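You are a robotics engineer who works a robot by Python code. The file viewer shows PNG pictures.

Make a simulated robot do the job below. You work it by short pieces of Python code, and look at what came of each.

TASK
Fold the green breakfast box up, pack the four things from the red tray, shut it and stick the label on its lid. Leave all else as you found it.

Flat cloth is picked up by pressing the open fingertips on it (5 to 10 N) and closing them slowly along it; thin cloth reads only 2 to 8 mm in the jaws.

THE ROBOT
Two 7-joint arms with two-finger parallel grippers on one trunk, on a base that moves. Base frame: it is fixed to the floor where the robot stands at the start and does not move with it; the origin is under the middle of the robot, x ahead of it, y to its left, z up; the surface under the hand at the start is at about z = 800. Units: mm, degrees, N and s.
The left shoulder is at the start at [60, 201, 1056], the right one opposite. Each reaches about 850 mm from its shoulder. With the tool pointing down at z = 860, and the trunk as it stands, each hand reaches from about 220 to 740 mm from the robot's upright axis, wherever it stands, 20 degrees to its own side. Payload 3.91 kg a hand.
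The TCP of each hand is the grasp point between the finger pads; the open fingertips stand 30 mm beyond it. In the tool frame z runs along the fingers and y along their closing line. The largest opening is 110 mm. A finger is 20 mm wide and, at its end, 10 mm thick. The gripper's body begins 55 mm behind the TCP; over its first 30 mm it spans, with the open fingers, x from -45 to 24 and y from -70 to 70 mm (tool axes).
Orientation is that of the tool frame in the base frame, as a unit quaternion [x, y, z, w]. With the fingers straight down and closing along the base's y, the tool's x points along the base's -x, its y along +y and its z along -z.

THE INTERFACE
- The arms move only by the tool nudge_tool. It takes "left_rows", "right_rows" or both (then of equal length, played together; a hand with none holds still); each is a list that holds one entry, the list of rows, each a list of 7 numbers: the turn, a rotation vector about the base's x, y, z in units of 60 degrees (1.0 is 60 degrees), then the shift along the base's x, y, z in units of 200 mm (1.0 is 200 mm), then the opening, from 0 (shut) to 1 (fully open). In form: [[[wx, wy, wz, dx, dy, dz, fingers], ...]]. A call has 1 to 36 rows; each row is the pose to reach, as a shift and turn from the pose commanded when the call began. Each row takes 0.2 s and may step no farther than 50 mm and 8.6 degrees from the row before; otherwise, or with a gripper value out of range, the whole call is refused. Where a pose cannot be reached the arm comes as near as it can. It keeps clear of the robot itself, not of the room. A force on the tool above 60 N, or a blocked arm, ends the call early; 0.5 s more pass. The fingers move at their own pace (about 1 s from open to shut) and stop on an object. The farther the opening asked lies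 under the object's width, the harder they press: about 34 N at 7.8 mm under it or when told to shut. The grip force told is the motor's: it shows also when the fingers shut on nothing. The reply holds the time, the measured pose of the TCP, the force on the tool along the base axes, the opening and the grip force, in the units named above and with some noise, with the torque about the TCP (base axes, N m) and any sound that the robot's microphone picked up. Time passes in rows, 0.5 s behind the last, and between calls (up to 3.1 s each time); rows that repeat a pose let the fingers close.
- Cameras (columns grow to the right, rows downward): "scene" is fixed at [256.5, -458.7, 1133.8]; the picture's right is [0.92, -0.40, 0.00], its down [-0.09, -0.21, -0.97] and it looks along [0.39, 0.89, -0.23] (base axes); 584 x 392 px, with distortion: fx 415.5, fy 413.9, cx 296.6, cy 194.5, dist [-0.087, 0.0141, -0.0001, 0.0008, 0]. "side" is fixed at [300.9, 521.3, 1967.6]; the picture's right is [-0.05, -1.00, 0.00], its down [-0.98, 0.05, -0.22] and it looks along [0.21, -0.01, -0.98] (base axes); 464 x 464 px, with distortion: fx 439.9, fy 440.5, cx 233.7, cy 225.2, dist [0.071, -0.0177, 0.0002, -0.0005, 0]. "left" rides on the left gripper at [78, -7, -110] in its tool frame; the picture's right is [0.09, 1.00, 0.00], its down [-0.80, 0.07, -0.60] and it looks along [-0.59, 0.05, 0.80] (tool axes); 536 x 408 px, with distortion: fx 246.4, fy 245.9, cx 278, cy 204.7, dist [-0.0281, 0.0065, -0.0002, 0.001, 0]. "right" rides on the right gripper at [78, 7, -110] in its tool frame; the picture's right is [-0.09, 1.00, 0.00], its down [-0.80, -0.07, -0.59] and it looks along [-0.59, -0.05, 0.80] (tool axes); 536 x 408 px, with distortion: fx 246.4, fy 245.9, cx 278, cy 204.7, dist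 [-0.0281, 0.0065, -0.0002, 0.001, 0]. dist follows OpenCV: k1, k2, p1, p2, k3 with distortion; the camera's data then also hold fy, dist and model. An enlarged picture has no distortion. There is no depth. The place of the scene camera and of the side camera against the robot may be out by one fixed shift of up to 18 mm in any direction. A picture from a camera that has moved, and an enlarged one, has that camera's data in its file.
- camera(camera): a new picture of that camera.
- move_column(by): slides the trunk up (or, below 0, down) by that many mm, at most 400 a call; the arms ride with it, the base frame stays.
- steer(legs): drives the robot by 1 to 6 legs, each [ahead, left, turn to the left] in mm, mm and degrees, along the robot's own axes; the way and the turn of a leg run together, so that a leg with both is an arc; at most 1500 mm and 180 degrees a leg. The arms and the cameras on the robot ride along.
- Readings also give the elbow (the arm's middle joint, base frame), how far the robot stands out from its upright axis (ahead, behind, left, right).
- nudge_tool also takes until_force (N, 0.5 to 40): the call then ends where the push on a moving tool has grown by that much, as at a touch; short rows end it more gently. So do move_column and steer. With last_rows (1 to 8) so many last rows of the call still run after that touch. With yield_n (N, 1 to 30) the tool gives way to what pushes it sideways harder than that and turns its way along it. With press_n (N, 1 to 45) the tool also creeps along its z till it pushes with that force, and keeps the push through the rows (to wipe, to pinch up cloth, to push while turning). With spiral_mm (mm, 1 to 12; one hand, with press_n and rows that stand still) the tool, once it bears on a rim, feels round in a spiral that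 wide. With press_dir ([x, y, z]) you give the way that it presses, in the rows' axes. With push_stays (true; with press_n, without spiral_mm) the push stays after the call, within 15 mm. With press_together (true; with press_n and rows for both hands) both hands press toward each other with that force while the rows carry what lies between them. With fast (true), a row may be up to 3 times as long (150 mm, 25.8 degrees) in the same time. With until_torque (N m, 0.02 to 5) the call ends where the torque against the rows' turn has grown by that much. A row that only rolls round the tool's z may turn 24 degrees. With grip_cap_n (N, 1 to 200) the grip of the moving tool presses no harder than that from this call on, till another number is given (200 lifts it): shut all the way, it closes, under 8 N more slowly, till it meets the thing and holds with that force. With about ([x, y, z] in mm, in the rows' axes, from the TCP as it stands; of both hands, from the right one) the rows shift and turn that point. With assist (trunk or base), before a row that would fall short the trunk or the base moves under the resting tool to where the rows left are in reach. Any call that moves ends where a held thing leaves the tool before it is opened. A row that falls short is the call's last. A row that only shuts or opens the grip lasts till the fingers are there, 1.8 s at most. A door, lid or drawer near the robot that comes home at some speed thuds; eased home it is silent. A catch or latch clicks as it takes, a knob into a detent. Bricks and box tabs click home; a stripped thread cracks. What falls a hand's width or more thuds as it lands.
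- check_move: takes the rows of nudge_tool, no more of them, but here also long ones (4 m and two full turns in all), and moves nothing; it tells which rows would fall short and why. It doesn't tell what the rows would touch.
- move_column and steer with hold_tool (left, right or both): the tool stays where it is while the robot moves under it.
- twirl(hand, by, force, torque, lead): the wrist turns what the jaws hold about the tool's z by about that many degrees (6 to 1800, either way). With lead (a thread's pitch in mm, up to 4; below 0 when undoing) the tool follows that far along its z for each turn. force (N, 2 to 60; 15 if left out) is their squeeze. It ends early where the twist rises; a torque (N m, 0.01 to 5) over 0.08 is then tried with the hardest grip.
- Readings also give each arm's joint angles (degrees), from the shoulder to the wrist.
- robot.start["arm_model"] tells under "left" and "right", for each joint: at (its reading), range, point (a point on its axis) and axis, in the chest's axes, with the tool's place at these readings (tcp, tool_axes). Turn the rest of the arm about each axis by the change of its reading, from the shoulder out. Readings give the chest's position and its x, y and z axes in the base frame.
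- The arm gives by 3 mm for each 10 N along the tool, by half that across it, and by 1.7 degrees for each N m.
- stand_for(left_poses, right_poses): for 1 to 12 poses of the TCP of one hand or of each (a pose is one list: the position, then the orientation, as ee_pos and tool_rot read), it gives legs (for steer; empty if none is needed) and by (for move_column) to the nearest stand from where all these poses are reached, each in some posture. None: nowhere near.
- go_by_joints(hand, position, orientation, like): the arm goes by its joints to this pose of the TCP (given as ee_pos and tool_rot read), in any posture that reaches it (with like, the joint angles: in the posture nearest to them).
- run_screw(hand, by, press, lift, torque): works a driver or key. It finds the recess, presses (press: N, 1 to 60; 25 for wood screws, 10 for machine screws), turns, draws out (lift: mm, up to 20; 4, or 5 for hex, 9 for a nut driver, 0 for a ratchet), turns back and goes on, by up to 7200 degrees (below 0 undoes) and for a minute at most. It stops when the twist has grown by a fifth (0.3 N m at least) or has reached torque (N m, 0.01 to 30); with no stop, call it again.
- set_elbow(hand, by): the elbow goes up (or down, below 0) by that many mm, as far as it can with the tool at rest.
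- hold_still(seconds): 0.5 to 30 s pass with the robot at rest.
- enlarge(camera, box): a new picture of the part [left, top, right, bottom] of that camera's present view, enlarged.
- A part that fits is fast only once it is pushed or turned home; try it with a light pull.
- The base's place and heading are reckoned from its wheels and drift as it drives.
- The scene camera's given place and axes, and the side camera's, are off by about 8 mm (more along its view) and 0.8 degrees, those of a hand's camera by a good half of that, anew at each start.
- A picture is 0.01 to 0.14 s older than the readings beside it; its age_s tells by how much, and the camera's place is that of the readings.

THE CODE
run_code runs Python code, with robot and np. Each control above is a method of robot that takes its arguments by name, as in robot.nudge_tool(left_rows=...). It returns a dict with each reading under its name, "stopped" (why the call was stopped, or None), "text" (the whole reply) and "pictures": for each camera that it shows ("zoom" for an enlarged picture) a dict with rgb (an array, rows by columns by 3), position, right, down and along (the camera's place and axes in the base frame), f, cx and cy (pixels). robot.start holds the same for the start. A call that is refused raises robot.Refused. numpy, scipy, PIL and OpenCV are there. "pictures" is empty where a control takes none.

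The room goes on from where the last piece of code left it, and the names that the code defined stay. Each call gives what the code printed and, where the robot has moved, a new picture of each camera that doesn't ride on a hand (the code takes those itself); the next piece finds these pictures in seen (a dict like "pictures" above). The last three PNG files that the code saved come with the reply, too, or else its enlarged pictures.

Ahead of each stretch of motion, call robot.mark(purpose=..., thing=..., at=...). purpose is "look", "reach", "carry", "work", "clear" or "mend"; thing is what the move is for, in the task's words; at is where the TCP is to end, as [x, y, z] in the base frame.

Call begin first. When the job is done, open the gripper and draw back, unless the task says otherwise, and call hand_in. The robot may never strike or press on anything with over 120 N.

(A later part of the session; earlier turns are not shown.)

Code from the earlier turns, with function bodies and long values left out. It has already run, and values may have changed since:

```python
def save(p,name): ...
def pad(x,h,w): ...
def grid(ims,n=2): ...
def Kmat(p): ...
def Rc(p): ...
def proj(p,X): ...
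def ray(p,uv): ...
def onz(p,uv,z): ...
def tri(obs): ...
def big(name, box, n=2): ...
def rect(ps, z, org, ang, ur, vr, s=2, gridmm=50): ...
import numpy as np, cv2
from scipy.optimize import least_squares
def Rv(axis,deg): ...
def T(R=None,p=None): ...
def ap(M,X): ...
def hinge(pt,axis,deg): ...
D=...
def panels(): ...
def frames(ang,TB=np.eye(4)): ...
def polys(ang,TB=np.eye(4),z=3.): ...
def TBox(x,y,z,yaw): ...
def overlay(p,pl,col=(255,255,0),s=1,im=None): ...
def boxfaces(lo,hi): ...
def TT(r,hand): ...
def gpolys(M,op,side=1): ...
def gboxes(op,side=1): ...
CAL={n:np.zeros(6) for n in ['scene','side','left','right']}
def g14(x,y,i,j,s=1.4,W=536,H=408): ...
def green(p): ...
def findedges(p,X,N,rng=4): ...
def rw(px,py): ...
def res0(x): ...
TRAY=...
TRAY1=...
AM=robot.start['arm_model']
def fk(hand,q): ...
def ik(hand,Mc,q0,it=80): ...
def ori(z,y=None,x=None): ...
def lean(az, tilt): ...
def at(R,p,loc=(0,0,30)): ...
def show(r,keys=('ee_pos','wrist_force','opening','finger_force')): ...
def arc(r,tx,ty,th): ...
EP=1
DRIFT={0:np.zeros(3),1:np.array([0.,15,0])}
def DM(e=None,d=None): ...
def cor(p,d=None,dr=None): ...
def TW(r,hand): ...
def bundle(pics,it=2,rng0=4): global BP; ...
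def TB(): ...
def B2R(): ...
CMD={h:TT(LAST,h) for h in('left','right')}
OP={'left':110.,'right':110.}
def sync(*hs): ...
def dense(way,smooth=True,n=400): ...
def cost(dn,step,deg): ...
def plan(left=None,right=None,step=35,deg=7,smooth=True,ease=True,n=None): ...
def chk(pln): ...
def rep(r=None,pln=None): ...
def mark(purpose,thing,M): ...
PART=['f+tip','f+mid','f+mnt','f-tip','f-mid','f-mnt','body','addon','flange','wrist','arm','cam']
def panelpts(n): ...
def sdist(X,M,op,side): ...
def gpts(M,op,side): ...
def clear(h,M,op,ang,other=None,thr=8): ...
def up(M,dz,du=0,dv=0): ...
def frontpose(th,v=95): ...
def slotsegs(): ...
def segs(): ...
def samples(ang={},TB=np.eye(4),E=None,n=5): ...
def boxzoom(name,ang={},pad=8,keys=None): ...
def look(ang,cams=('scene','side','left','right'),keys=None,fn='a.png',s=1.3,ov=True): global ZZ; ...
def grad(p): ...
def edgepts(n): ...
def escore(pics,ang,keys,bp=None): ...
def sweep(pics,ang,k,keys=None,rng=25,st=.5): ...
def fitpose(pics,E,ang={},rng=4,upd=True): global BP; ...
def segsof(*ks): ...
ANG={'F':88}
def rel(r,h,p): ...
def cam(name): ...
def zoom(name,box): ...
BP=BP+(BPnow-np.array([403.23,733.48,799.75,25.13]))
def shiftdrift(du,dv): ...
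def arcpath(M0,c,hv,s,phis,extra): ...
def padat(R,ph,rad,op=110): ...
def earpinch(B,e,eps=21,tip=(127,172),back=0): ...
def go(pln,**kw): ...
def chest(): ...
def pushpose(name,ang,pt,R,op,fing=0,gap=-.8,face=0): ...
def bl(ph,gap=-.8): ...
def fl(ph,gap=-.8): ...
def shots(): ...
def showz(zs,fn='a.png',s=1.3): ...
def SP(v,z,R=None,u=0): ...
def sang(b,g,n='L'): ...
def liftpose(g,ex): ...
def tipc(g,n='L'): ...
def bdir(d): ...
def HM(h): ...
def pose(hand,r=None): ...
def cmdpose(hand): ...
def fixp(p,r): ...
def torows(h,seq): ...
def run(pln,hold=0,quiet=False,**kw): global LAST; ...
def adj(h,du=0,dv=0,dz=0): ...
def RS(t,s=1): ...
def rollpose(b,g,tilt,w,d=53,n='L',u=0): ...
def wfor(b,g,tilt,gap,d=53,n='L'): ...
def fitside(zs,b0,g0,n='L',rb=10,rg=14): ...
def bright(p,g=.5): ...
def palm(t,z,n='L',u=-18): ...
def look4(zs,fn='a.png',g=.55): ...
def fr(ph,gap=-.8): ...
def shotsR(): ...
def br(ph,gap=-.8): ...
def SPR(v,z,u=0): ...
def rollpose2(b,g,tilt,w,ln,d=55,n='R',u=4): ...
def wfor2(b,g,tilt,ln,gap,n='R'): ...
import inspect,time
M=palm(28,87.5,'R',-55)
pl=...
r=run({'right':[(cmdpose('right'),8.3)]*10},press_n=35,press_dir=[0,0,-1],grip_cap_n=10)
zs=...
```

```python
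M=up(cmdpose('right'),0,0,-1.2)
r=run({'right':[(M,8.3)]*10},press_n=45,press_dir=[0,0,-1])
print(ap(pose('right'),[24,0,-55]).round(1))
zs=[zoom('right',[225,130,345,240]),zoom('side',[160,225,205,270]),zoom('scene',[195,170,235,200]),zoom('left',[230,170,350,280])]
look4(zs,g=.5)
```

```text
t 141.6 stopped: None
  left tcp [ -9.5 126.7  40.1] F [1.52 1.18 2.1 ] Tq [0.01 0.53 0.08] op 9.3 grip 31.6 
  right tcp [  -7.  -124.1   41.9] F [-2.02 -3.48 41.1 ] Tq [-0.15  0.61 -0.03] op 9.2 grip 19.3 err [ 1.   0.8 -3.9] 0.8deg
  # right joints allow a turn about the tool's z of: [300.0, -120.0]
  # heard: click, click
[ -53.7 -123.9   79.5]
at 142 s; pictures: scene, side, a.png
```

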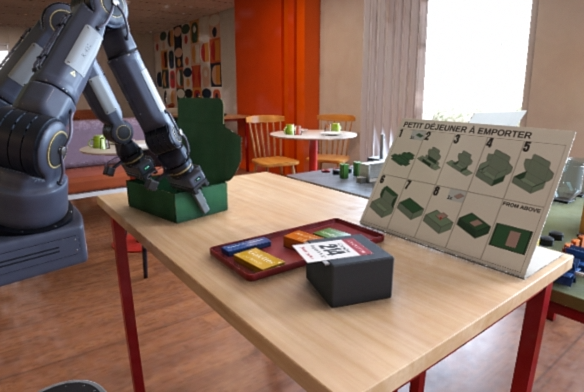

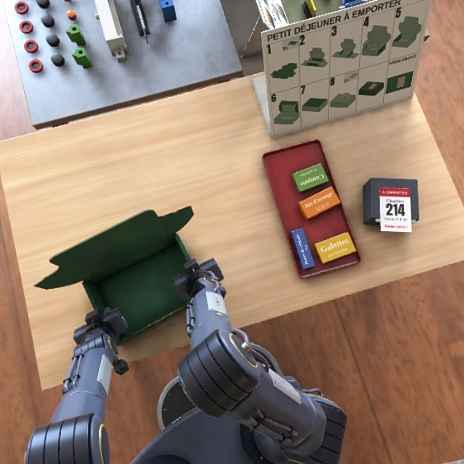

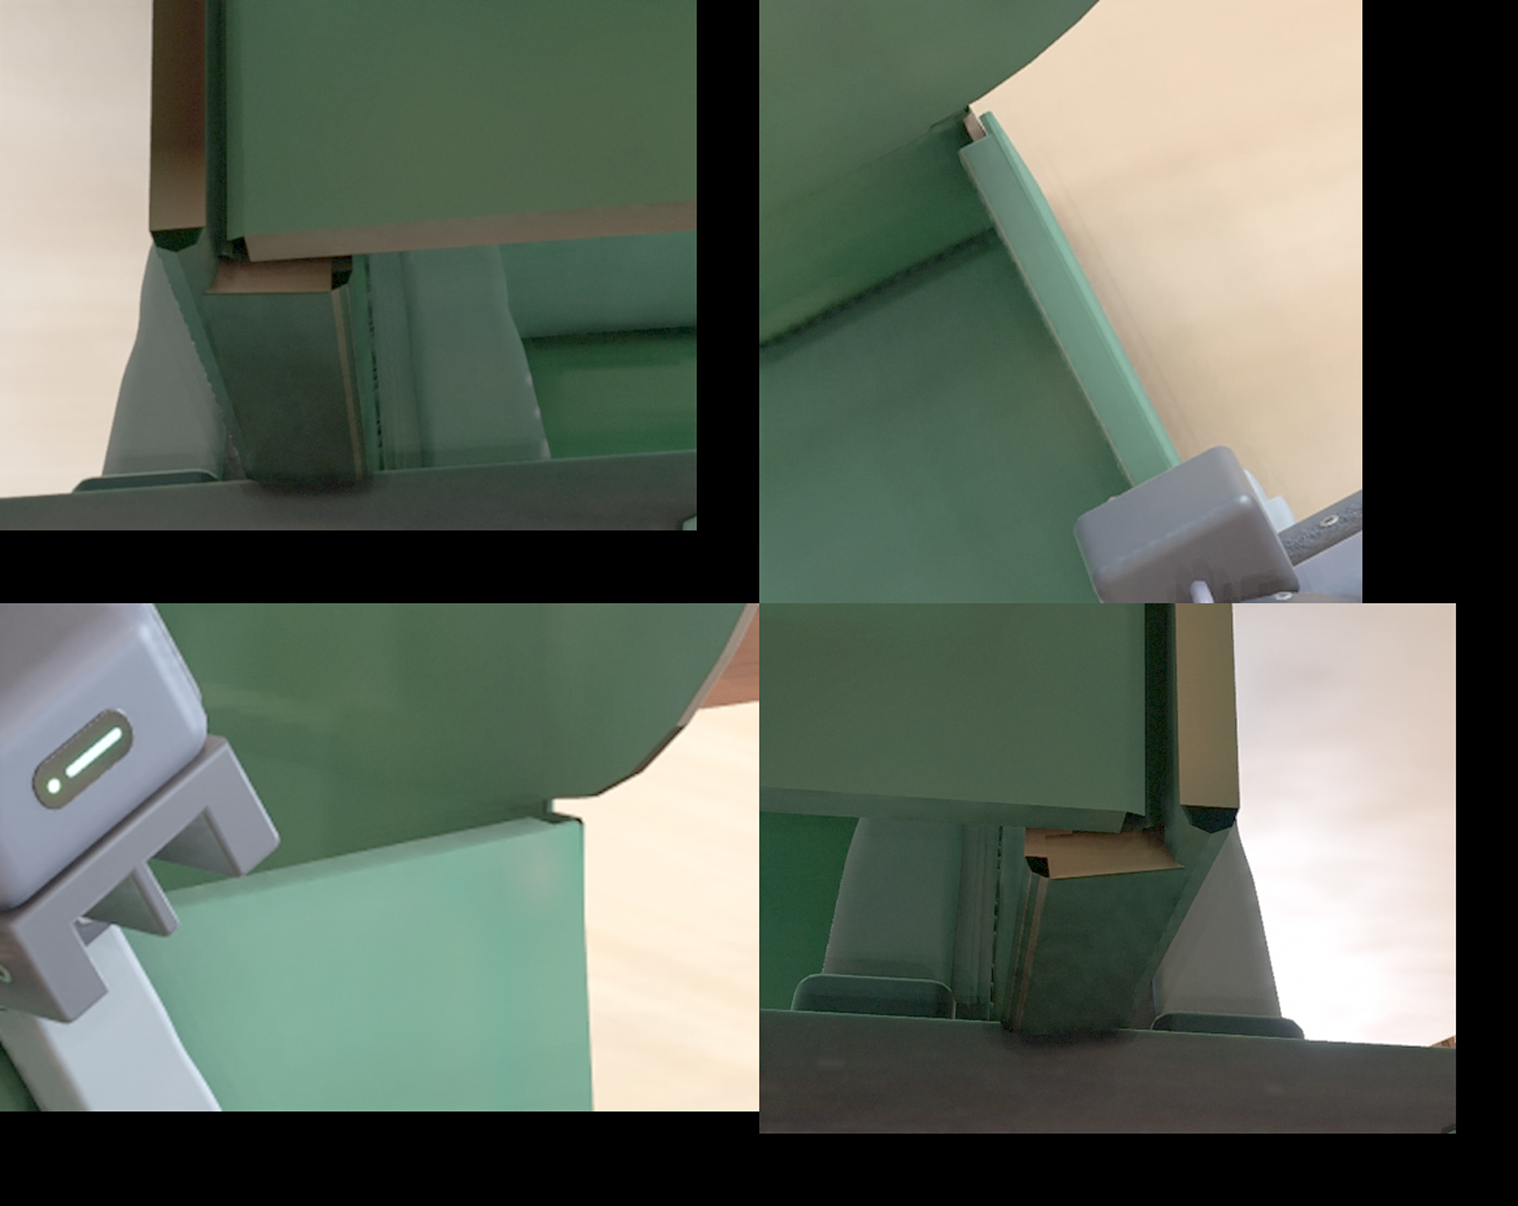

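```python
ANG.update(SR=90,spR=90,IR=90,eFR=90,eBR=90,F=90,B=89)
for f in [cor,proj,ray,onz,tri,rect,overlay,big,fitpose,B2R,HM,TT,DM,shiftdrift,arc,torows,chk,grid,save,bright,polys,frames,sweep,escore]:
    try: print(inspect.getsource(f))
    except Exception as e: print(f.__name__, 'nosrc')
print(CAL,DRIFT,EP,BP,D)
print(type(TRAY),type(TRAY1), list(TRAY1.keys()))
```

```text
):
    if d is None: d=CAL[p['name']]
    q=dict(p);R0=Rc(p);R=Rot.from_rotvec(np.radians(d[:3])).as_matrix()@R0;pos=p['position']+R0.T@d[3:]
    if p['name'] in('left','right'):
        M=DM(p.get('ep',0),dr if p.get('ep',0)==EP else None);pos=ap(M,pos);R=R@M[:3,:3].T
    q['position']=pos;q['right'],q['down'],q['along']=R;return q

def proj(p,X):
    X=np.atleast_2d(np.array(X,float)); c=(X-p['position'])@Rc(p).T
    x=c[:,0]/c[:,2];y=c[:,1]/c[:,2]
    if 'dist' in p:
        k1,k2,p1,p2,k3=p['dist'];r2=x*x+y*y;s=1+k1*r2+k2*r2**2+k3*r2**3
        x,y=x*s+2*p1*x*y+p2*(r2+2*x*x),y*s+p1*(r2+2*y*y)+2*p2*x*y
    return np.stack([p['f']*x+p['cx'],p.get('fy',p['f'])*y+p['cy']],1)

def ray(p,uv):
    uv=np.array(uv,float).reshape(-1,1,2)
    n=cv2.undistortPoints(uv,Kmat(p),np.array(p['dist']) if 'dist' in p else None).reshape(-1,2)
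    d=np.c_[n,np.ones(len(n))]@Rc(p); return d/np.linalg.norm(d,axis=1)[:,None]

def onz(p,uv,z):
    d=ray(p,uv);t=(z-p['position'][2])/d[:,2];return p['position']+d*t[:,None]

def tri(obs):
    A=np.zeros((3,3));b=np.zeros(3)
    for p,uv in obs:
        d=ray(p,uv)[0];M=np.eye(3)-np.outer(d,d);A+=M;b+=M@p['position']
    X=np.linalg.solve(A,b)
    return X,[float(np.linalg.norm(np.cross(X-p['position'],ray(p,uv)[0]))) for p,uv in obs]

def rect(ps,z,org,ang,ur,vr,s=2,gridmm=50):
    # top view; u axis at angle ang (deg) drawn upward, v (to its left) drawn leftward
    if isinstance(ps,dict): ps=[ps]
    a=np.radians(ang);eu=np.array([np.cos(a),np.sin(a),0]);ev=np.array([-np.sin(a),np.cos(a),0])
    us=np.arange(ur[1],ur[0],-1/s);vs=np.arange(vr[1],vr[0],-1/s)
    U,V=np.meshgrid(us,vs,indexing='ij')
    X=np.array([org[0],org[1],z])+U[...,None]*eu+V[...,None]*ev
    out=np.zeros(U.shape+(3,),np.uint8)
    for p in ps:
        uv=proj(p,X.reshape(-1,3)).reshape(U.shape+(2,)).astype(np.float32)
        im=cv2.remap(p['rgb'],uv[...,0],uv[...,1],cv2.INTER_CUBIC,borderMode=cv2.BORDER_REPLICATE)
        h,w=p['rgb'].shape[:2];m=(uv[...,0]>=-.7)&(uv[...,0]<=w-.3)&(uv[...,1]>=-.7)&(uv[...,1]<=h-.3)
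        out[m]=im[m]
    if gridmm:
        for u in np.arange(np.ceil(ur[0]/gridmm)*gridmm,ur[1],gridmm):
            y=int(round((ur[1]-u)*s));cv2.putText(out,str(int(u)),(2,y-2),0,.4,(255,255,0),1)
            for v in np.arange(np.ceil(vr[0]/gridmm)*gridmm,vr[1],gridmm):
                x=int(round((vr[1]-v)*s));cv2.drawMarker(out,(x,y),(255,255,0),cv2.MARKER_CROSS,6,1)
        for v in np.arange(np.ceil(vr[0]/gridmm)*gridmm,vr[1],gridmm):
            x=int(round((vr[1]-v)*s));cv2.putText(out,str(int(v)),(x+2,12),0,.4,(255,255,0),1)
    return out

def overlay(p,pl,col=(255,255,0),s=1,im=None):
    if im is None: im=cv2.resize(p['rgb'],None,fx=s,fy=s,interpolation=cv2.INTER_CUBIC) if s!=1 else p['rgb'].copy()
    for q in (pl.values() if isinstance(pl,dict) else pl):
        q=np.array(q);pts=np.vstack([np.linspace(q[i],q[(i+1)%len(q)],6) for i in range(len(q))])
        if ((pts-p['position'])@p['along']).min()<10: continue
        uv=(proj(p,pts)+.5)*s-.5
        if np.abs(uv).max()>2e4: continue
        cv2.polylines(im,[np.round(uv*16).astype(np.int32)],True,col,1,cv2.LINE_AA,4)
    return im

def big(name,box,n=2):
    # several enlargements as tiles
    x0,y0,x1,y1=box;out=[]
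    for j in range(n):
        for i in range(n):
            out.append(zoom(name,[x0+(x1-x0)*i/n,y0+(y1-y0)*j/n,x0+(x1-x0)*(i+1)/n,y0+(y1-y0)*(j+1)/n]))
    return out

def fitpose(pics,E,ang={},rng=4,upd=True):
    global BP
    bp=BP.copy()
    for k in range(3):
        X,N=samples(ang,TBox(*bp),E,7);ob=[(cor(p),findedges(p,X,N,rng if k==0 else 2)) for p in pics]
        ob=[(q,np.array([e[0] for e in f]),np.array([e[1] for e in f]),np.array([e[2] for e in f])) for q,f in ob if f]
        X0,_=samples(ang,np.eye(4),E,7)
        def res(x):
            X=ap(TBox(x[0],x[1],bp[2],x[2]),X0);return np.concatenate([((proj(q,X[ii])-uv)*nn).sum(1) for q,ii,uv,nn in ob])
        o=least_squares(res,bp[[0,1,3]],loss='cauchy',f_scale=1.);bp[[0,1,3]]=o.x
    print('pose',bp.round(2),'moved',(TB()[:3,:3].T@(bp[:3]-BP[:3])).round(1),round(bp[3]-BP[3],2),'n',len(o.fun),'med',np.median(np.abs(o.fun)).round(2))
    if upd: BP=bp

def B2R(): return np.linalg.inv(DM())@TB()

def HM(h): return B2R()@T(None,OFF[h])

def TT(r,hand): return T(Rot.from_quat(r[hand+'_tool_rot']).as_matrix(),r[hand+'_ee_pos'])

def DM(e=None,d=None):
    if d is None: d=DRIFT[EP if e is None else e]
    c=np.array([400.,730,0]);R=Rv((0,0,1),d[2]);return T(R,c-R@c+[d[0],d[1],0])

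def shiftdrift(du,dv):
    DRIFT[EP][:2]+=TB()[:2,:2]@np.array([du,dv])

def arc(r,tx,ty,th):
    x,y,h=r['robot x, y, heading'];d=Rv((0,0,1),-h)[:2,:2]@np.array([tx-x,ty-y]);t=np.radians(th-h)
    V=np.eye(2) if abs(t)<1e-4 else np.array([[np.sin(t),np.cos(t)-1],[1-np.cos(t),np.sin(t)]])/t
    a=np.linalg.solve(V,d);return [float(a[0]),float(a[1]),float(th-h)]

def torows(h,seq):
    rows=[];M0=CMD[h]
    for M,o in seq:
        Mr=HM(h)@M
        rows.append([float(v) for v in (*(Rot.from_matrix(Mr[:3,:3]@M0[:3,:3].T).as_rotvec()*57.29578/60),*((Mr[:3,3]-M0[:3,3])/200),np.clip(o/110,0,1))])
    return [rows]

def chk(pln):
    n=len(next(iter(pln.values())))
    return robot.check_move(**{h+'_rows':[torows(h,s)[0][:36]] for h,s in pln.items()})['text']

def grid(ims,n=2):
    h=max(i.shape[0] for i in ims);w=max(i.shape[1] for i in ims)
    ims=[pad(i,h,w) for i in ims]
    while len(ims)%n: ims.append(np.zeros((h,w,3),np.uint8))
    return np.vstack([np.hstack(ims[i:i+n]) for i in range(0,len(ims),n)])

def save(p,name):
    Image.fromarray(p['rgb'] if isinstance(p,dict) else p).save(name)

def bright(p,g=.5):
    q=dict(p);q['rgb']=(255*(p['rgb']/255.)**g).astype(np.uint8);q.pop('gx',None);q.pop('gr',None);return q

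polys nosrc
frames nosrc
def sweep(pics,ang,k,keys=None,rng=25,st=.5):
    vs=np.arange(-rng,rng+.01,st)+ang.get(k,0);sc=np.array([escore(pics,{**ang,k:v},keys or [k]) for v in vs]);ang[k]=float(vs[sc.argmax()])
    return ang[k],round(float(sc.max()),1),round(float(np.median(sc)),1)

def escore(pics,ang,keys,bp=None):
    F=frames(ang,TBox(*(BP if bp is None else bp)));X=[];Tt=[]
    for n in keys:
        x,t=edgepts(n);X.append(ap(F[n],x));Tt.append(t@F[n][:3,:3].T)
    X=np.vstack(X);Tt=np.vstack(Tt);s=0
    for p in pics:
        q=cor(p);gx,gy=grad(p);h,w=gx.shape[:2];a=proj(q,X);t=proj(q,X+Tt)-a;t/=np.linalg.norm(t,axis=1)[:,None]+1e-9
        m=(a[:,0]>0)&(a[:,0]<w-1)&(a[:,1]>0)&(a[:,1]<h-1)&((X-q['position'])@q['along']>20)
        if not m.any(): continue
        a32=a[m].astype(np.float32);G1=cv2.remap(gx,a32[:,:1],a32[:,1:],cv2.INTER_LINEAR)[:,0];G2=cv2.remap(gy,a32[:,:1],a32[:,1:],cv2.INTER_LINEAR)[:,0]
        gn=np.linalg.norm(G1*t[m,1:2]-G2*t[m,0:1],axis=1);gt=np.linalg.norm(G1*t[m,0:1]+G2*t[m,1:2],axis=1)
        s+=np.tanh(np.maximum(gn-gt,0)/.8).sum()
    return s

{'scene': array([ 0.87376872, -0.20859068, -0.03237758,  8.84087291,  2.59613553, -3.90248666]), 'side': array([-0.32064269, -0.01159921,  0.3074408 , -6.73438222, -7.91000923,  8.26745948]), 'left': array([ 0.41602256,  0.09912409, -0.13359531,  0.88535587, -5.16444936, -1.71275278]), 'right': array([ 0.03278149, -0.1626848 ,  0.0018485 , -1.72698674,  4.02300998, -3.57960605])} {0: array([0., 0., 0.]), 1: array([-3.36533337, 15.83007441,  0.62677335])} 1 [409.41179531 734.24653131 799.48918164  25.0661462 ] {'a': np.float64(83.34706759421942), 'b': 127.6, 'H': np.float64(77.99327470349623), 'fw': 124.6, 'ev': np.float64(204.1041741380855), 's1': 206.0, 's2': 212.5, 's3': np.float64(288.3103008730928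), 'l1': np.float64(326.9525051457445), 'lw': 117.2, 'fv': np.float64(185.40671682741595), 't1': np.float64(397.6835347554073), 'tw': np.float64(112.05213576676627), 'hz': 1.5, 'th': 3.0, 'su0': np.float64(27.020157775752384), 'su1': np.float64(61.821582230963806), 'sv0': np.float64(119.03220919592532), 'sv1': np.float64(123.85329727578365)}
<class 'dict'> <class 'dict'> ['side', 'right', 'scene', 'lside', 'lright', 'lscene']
at 142 s; pictures: none, as the robot has not moved
```

```python
TS=[zoom('side',[280,155,345,225]),zoom('side',[285,215,365,280]),zoom('scene',[215,225,295,280]),zoom('scene',[275,218,355,270])]
look4(TS,g=.9)
save(grid([TRAY1[k]['rgb'] for k in ('right','lright')]),'b.png')
```

```text
at 142 s; pictures: a.png, b.png
```

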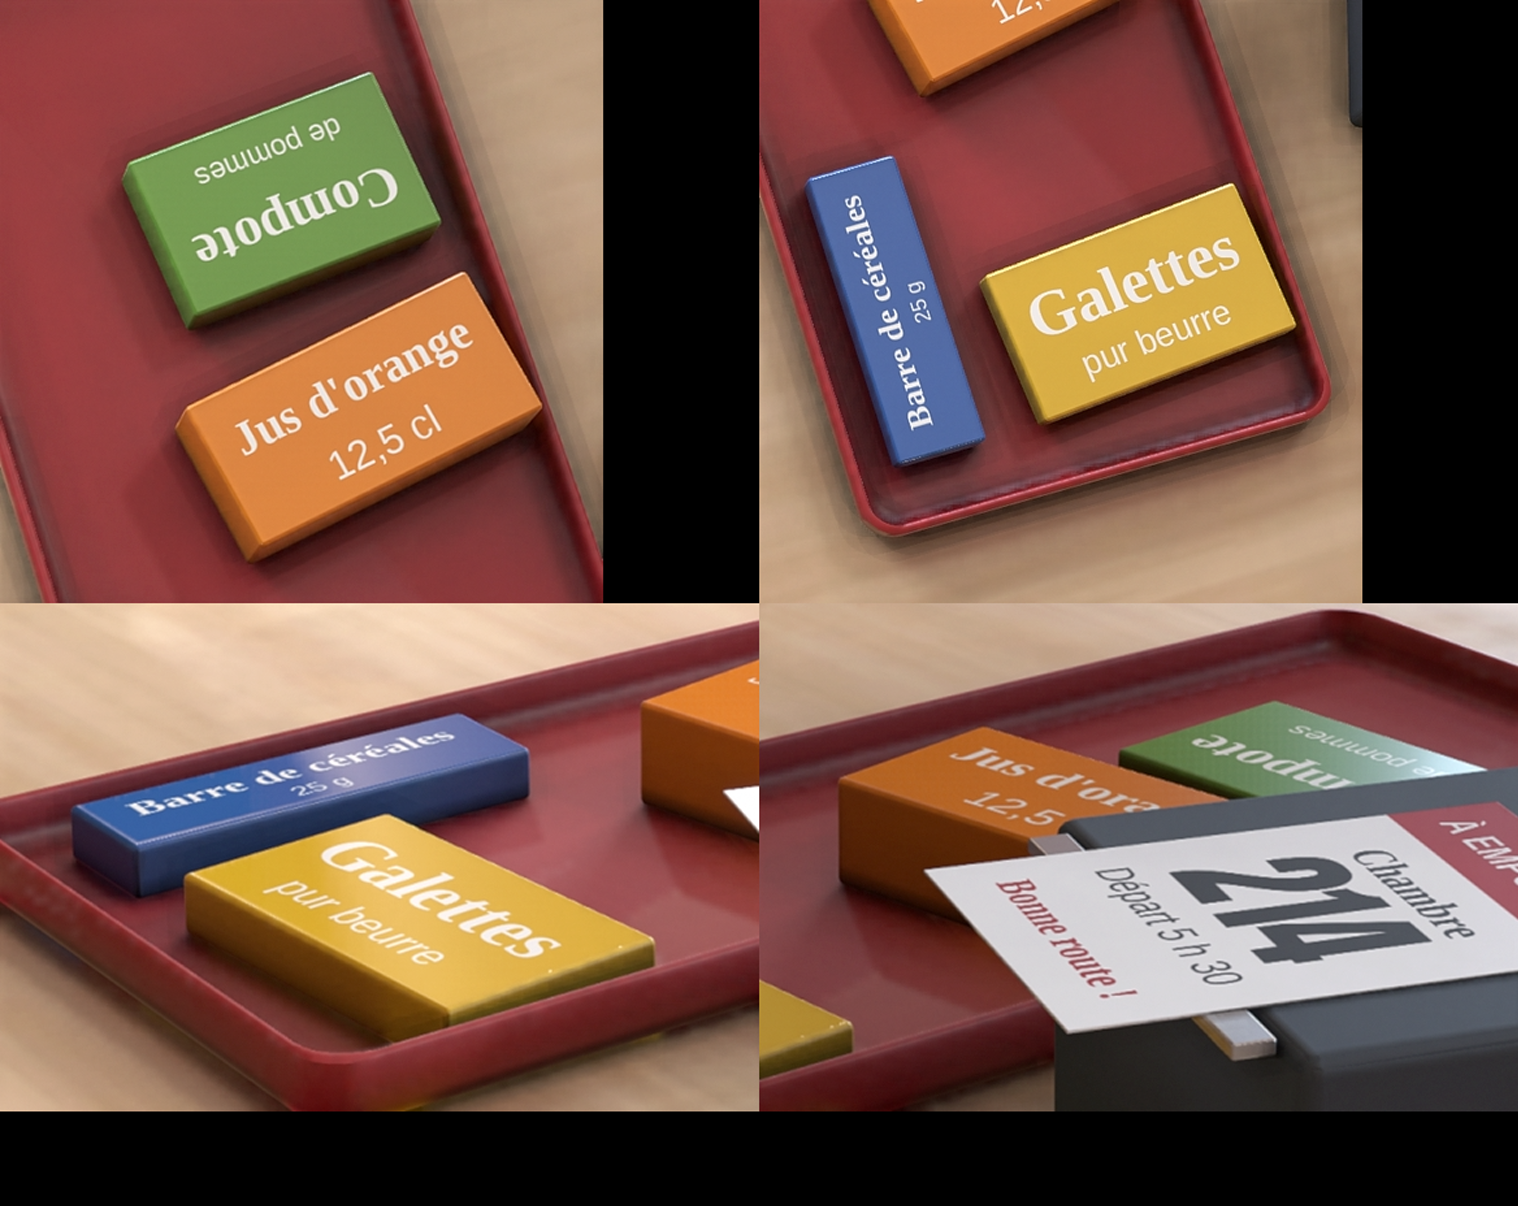

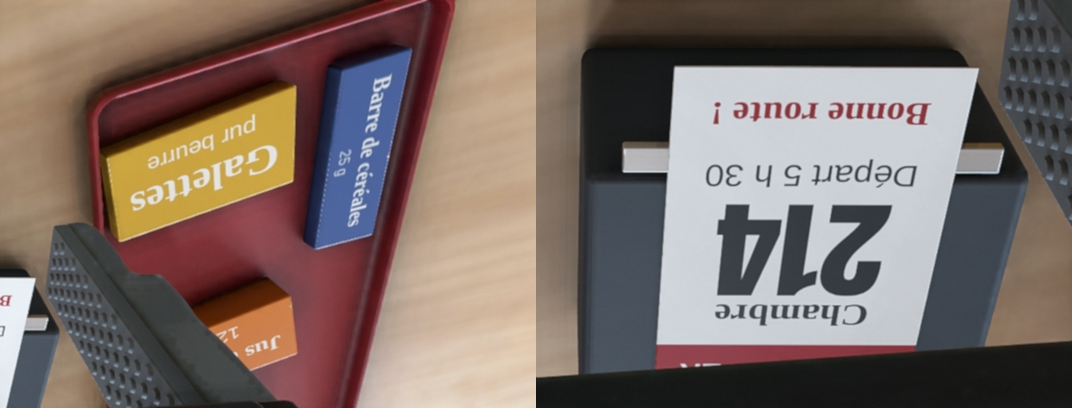

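```python
def tp(i,x,y): return ((x-(i%2)*759.2+.5)/1.3-.5,(y-(i//2)*603.2+.5)/1.3-.5)
# corner codes: (sx along far, sy along left, top)
OBS={'compote':[(0,131,161,1,1,1),(0,373,72,1,-1,1),(0,440,222,-1,-1,1),(0,196,314,-1,1,1),(0,122,178,1,1,0),(0,187,329,-1,1,0),(3,1119,752,-1,1,1),(3,1274,701,1,1,1)],
'jus':[(0,187,405,1,1,1),(0,465,271,1,-1,1),(0,542,403,-1,-1,1),(0,259,543,-1,1,1),(0,176,427,1,1,0),(0,250,561,-1,1,0),(3,839,778,-1,1,1),(3,983,727,1,1,1),(3,841,884,-1,1,0),(2,641,702,-1,1,1),(2,643,803,-1,1,0)],
'barre':[(1,809,178,1,1,1),(1,892,155,1,-1,1),(1,985,437,-1,-1,1),(1,898,462,-1,1,1),(2,72,806,-1,1,1),(2,137,840,-1,-1,1),(2,528,748,1,-1,1),(2,461,713,1,1,1),(2,74,863,-1,1,0),(2,137,897,-1,-1,0),(2,529,795,1,-1,0)],
'galettes':[(1,986,275,1,1,1),(1,1233,183,1,-1,1),(1,1296,326,-1,-1,1),(1,1046,419,-1,1,1),(2,185,875,-1,1,1),(2,385,814,1,1,1),(2,654,938,1,-1,1),(2,447,1012,-1,-1,1),(2,187,932,-1,1,0)]}
QS=[cor(p) for p in TS];names=list(OBS)
def ipt(x,sx,sy,t,z0):
    a=np.radians(x[2]);return np.array([x[0]+np.cos(a)*sx*x[3]/2-np.sin(a)*sy*x[4]/2,x[1]+np.sin(a)*sx*x[3]/2+np.cos(a)*sy*x[4]/2,z0+t*x[5]])
def res(X):
    o=[]
    for k,n in enumerate(names):
        for i,x,y,sx,sy,t in OBS[n]: o+=list(proj(QS[i],ipt(X[1+6*k:7+6*k],sx,sy,t,X[0]))[0]-tp(i,x,y))
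    return np.array(o)
X0=np.r_[802,650,320,15,50,75,25,580,310,20,50,85,30,470,350,15,100,30,15,470,270,15,55,90,15]
o=least_squares(res,X0,loss='soft_l1');print('z0',o.x[0],'rms',np.sqrt((o.fun**2).mean()))
IT={}
for k,n in enumerate(names):
    x=o.x[1+6*k:7+6*k];Mb=np.linalg.inv(TB())@T(Rv((0,0,1),x[2]),(x[0],x[1],o.x[0]));IT[n]=dict(M=Mb,size=x[3:].copy())
    print(n,x.round(1),'box frame',Mb[:3,3].round(1),'yaw',round(x[2]-BP[3],1))
print(o.fun.round(1))
# tray rim
for uv in [(1,868,527),(1,1328,410)]: print(ap(np.linalg.inv(TB()),onz(QS[1],tp(*uv),817)[0]).round(1))
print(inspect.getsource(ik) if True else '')
```

```text
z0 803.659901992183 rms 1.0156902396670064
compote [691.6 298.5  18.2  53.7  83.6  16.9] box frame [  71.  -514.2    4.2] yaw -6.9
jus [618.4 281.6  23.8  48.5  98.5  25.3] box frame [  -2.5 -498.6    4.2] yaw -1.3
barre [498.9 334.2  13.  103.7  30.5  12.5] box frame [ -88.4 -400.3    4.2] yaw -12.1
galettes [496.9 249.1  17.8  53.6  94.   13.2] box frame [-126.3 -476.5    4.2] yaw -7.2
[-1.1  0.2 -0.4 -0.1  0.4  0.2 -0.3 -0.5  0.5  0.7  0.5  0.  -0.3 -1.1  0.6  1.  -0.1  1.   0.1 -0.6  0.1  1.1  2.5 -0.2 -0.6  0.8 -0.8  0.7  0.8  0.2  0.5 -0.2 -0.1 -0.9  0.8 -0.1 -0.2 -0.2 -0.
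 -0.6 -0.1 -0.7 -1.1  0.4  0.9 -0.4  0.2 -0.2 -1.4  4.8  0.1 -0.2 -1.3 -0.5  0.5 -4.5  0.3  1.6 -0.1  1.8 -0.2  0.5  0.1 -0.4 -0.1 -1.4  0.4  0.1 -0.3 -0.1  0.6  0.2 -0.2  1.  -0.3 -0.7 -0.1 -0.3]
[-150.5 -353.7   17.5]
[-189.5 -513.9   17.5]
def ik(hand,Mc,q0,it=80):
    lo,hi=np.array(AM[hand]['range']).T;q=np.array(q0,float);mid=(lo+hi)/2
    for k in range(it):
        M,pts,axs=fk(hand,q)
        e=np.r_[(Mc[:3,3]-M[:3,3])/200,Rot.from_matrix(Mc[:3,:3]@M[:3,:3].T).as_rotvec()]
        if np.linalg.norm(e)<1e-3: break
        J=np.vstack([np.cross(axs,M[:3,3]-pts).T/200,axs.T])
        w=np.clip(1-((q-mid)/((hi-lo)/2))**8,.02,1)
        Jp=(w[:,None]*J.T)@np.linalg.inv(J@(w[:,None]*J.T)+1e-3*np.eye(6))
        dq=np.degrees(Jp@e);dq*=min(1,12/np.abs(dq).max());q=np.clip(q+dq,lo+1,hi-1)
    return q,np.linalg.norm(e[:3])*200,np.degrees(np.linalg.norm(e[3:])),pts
at 142 s; pictures: none, as the robot has not moved
```

```python
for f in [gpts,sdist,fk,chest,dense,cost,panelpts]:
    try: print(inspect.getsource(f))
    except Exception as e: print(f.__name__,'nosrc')
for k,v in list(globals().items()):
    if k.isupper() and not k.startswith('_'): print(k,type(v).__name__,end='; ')
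print();print(PART)
for h in AM: print(h,AM[h]['range'])
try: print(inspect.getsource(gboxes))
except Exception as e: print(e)
print({k:(np.round(v[-1],1) if 0 else v) for k,v in panels().items() if k in('lid','tuck','fL','F','B')})
```

```text
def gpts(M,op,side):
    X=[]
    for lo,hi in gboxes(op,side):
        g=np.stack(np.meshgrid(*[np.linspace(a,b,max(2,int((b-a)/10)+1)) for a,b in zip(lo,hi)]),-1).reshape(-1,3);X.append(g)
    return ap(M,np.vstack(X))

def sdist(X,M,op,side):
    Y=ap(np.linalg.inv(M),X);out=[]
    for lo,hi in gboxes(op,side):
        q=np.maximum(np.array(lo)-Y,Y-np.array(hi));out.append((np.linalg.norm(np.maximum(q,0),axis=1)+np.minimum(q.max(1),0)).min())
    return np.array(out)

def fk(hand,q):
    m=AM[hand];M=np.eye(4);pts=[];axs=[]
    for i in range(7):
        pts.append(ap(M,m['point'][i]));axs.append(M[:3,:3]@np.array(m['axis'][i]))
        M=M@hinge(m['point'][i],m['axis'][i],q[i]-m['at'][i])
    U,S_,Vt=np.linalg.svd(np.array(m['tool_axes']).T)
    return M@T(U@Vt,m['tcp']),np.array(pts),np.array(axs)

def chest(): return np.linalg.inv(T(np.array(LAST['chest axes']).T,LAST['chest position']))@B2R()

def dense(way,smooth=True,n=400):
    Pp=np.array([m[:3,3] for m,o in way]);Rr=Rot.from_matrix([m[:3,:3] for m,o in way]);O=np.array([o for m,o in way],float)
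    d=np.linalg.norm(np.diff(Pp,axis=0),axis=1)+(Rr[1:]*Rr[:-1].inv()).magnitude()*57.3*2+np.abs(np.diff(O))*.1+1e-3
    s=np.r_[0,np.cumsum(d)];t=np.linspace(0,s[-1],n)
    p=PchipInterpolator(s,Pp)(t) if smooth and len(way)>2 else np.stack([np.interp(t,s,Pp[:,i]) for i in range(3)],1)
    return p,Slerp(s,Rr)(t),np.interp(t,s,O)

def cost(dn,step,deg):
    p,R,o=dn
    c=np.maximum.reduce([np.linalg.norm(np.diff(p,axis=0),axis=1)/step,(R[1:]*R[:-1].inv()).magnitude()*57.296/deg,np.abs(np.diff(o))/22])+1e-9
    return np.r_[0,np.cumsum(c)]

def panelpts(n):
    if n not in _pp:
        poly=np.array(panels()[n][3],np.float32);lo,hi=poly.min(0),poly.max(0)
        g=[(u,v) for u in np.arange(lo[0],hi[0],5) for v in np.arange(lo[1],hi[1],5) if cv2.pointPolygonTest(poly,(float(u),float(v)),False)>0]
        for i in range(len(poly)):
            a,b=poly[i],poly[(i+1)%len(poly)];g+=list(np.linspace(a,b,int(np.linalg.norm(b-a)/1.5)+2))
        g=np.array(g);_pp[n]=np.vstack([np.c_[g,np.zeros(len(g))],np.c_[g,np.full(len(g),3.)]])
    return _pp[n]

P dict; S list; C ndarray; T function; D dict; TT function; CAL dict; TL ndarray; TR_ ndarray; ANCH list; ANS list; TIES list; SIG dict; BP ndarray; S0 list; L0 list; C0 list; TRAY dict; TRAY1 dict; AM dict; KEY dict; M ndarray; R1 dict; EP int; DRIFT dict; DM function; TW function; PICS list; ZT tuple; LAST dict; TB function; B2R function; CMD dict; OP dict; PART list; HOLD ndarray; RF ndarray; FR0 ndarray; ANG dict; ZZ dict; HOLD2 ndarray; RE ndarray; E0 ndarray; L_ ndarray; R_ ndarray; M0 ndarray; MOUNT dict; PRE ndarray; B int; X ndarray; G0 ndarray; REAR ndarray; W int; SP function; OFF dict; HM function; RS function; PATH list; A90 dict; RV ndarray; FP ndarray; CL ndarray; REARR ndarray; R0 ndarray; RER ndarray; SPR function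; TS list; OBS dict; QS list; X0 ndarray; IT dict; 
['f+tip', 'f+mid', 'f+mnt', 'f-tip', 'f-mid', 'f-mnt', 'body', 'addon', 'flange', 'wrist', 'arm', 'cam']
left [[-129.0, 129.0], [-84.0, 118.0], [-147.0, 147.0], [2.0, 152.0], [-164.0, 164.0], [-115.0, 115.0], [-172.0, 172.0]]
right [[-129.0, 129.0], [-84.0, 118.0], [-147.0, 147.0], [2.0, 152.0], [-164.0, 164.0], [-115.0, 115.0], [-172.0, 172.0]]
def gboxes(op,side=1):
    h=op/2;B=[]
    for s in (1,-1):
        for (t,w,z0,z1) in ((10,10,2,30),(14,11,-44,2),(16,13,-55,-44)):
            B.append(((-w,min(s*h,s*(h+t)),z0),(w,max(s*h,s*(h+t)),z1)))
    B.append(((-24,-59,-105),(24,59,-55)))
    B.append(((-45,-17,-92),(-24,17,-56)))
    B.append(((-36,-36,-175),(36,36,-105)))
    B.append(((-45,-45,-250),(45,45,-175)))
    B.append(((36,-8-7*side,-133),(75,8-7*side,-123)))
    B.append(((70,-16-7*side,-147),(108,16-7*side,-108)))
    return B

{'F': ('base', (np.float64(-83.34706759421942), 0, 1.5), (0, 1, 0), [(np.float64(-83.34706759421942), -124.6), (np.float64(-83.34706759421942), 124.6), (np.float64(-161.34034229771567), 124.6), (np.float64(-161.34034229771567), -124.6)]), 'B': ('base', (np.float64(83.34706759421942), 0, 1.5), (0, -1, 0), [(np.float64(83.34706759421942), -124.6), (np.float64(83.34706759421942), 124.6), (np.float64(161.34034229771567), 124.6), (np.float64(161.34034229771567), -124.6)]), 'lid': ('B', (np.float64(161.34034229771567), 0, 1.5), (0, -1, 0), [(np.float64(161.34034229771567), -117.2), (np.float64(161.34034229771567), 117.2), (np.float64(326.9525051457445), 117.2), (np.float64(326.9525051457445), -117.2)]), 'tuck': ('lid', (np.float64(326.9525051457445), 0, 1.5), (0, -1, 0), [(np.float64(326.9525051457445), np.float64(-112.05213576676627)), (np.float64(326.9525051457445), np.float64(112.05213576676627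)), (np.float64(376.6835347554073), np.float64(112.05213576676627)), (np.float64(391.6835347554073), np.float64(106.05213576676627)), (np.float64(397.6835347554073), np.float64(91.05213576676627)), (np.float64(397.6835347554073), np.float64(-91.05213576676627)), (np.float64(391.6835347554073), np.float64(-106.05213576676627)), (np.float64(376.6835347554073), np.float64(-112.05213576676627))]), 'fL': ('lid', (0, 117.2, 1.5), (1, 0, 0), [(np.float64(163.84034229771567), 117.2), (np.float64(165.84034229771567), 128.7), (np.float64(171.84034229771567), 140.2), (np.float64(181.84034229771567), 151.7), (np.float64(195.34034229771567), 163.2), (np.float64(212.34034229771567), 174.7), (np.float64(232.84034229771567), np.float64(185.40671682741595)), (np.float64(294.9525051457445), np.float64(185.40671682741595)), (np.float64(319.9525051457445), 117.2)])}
at 142 s; pictures: none, as the robot has not moved
```

```python
def DOWN(az):  # tool straight down, its x (camera side) toward azimuth az in the box frame
    return ori((0,0,-1),x=(np.cos(np.radians(az)),np.sin(np.radians(az)),0))
def yawof(M): return np.degrees(np.arctan2(M[1,0],M[0,0]))
def pickpose(n,z=37.2):
    M=IT[n]['M'];return T(DOWN(yawof(M)+(180 if n=='barre' else 90)),(M[0,3],M[1,3],z))
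Mr=palm(28,87.5,'R',-55);Mr[:3,3]=[-8,-124.5,31.5];CMD['right']=HM('right')@Mr;OP['right']=8.3
sync('left');OP['left']=0
Ml=cmdpose('left')
def flapR(s,phi,th,al=12):
    es=np.array([-np.sin(np.radians(th)),0,np.cos(np.radians(th))]);en=np.array([-np.cos(np.radians(th)),0,-np.sin(np.radians(th))])
    ed=np.cos(np.radians(phi))*np.array([0,s,0])+np.sin(np.radians(phi))*en
    return ori(-(np.cos(np.radians(al))*es+np.sin(np.radians(al))*ed),x=ed),es,ed
WAITL=T(flapR(1,0,0)[0],(45,240,275))
PG=up(pickpose('galettes'),65)
# let go first, then rise
pre={'left':[(up(Ml,0),32),(up(Ml,0.5),32),(up(Ml,3),32)],'right':[(up(Mr,6),32),(up(Mr,10),32),(up(Mr,14),32)]}
c0=dict(CMD);o0=dict(OP)
for h in pre: CMD[h]=HM(h)@pre[h][-1][0];OP[h]=32
Lup=T(ori(lean(180,20),x=(-1,0,0)),(-22,128,125));Rup=T(ori(lean(180,20),x=(-1,0,0)),(-22,-127,125))
pl=plan(left=[(up(Ml,50,-8),32),(Lup,32),(WAITL,26)],right=[(up(Mr,60,-8),32),(Rup,32),(T(Rv((0,0,1),-35)@ori(lean(180,8),x=(-1,0,0)),(-60,-260,150)),50),(PG,68)],step=42,deg=8)
CMD.update(c0);OP.update(o0)
pl={h:pre[h]+pl[h] for h in pl};print(len(pl['left']))
for h in pl:
    for i,(M,o) in enumerate(pl[h]):
        c=clear(h,M,o,ANG,thr=5)
        if c and i>2: print(h,i,M[:3,3].round(0),c)
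print(chk(pl))
```

```text
19
every row is in reach
at 142 s; pictures: scene, side
```

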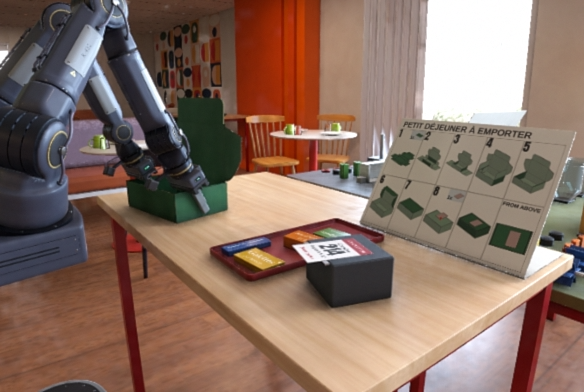

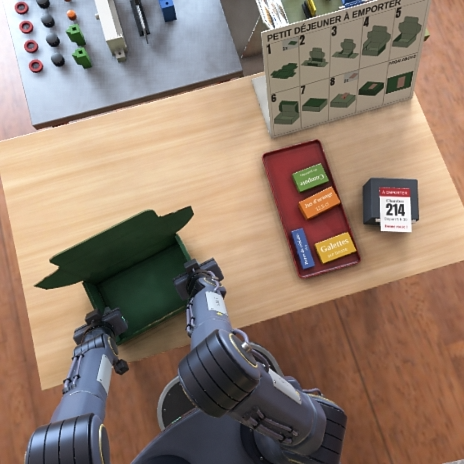

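```python
mark('clear','side walls of the breakfast box',pre['right'][-1][0])
r=run({h:pl[h][:3] for h in pl})
if not r['stopped'] and r['left_opening']>20 and r['right_opening']>20:
    mark('reach','galettes',PG)
    r=run({h:pl[h][3:] for h in pl})
    zs=[zoom('scene',[115,85,255,230]),zoom('side',[25,195,215,365]),cam('right'),cam('left')]
    showz(zs)
```

```text
t 142.5 stopped: None
  left tcp [ -7.3 125.8  43.9] F [-0.3   0.79 -0.5 ] Tq [ 0.    0.01 -0.01] op 31.8 grip 0.1 err [ 2.2 -1.   0.8] 0.5deg
  right tcp [  -6.7 -122.9   42.6] F [ 0.23 -0.22  8.7 ] Tq [0.01 0.35 0.  ] op 32.1 grip 0.1 err [ 1.3  1.6 -2.9] 0.7deg
  # left joints allow a turn about the tool's z of: [240.0, -250.0]
  # right joints allow a turn about the tool's z of: [250.0, -120.0]
t 146.9 stopped: None
  left tcp [ 46.9 237.3 274.9] F [ 0.78 -0.46  0.2 ] Tq [ 0.01 -0.   -0.01] op 25.9 grip 0.2 err [ 1.9 -2.7 -0.1] 0.6deg
  right tcp [-124.3 -476.1   96.1] F [0.31 0.19 0.2 ] Tq [-0.03  0.   -0.03] op 67.2 grip 0.0 err [ 1.9  0.4 -6.1] 0.2deg
  # left joints allow a turn about the tool's z of: [80.0, -300.0]
  # right joints allow a turn about the tool's z of: [170.0, -250.0]
at 147 s; pictures: scene, side, a.png
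```

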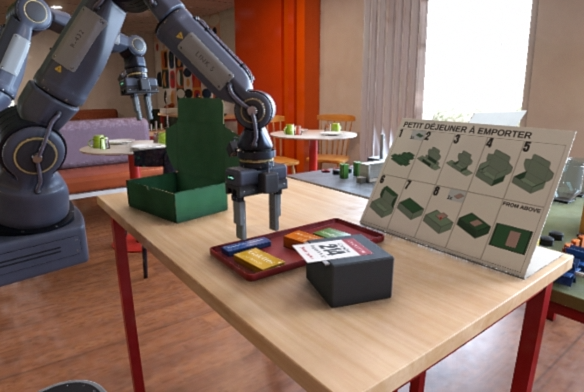

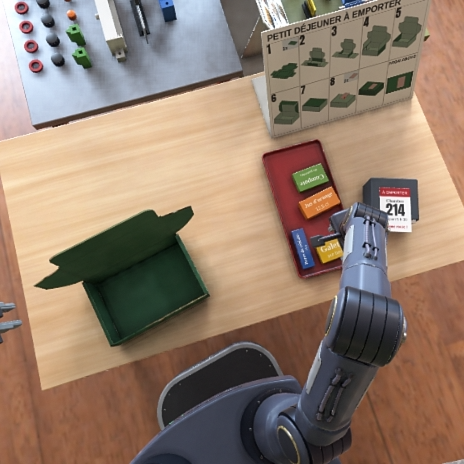

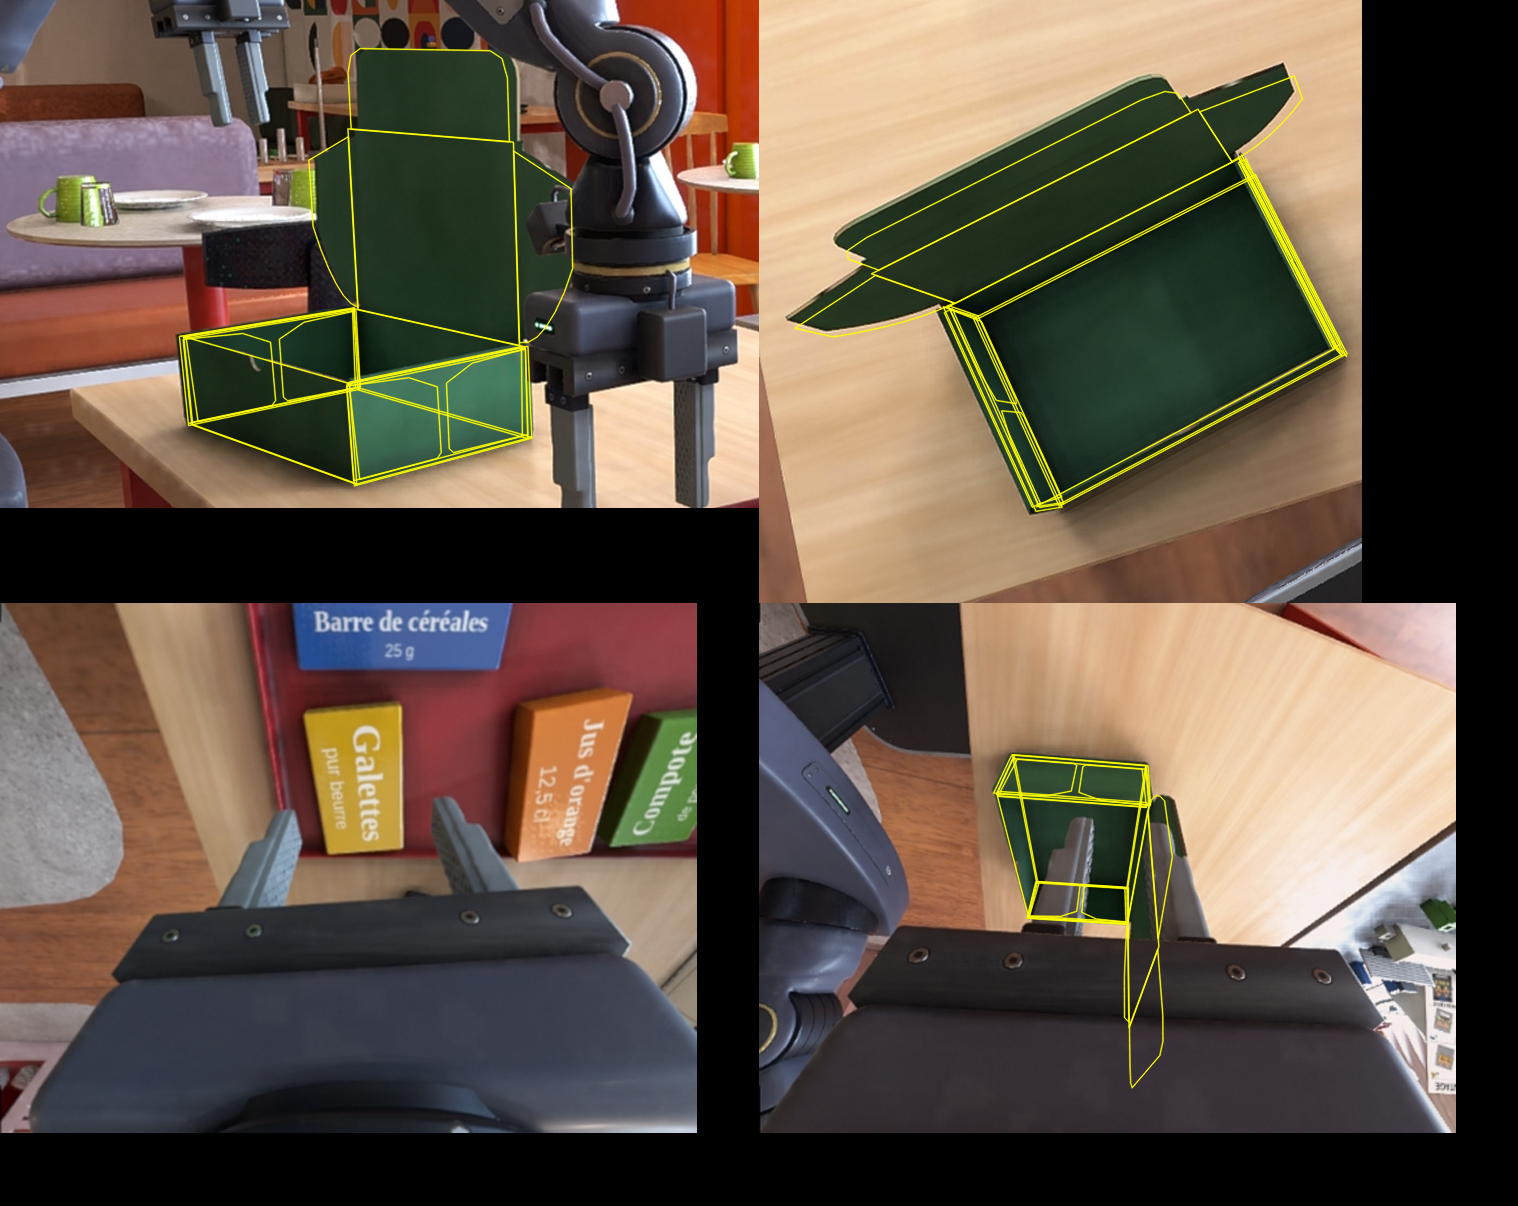

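```python
adj('right',1.5,0.4,-6.1);adj('left',1.5,-2,0)
def itpolys(n,M=None,size=None):
    M=IT[n]['M'] if M is None else M;a,b,c=IT[n]['size'] if size is None else size
    return [ap(TB()@M,[[-a/2,-b/2,z],[a/2,-b/2,z],[a/2,b/2,z],[-a/2,b/2,z]]) for z in (0,c)]
RZ=[zoom('right',[180,0,420,200]),zoom('right',[360,40,536,210])]
allp=sum([itpolys(n) for n in IT],[])
BZ=[zoom('scene',[120,160,240,230]),zoom('side',[75,225,215,355]),zoom('left',[160,95,330,255]),zoom('scene',[150,90,250,190]),zoom('side',[25,195,205,305])]
from scipy.optimize import minimize
def fitbox(pics,keys=('F','B','SL','SR','spL','spR'),upd=True):
    global BP
    best=None
    for du in np.arange(-6,6.1,1.5):
        for dv in np.arange(-6,6.1,1.5):
            for a in (-1,0,1):
                bp=BP.copy();bp[:2]+=TB()[:2,:2]@[du,dv];bp[3]+=a;s=escore(pics,ANG,keys,bp)
                if best is None or s>best[0]: best=(s,bp)
    f=lambda x:-escore(pics,ANG,keys,np.array([x[0],x[1],BP[2],x[2]]));x0=best[1][[0,1,3]]
    o=minimize(f,x0,method='Nelder-Mead',options=dict(initial_simplex=np.vstack([x0,x0+np.diag([1,1,.5])]),xatol=.05,fatol=.1))
    bp=np.array([o.x[0],o.x[1],BP[2],o.x[2]]);print('box moved',(TB()[:3,:3].T@(bp[:3]-BP[:3])).round(1),round(bp[3]-BP[3],2),'score',round(-o.fun),round(escore(pics,ANG,keys)))
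    if upd: BP=bp
    return bp
ANG.update(F=90,B=90,lid=-3)
t0=time.time();bp=fitbox(BZ[:3],upd=False);print(time.time()-t0)
save(grid([overlay(cor(z),allp,s=1.3) for z in RZ]+[overlay(cor(bright(z,.6)),polys(ANG,TBox(*bp)),s=1.3) for z in BZ[:2]]))  if False else None
save(grid([overlay(cor(z),allp,s=1.3) for z in RZ]+[overlay(cor(bright(z,.6)),polys(ANG,TBox(*bp)),s=1.3) for z in BZ[:2]]),'a.png')
```

```text
box moved [1.1 3.1 0. ] 0.49 score 440 355
3.966170072555542
at 147 s; pictures: a.png
```

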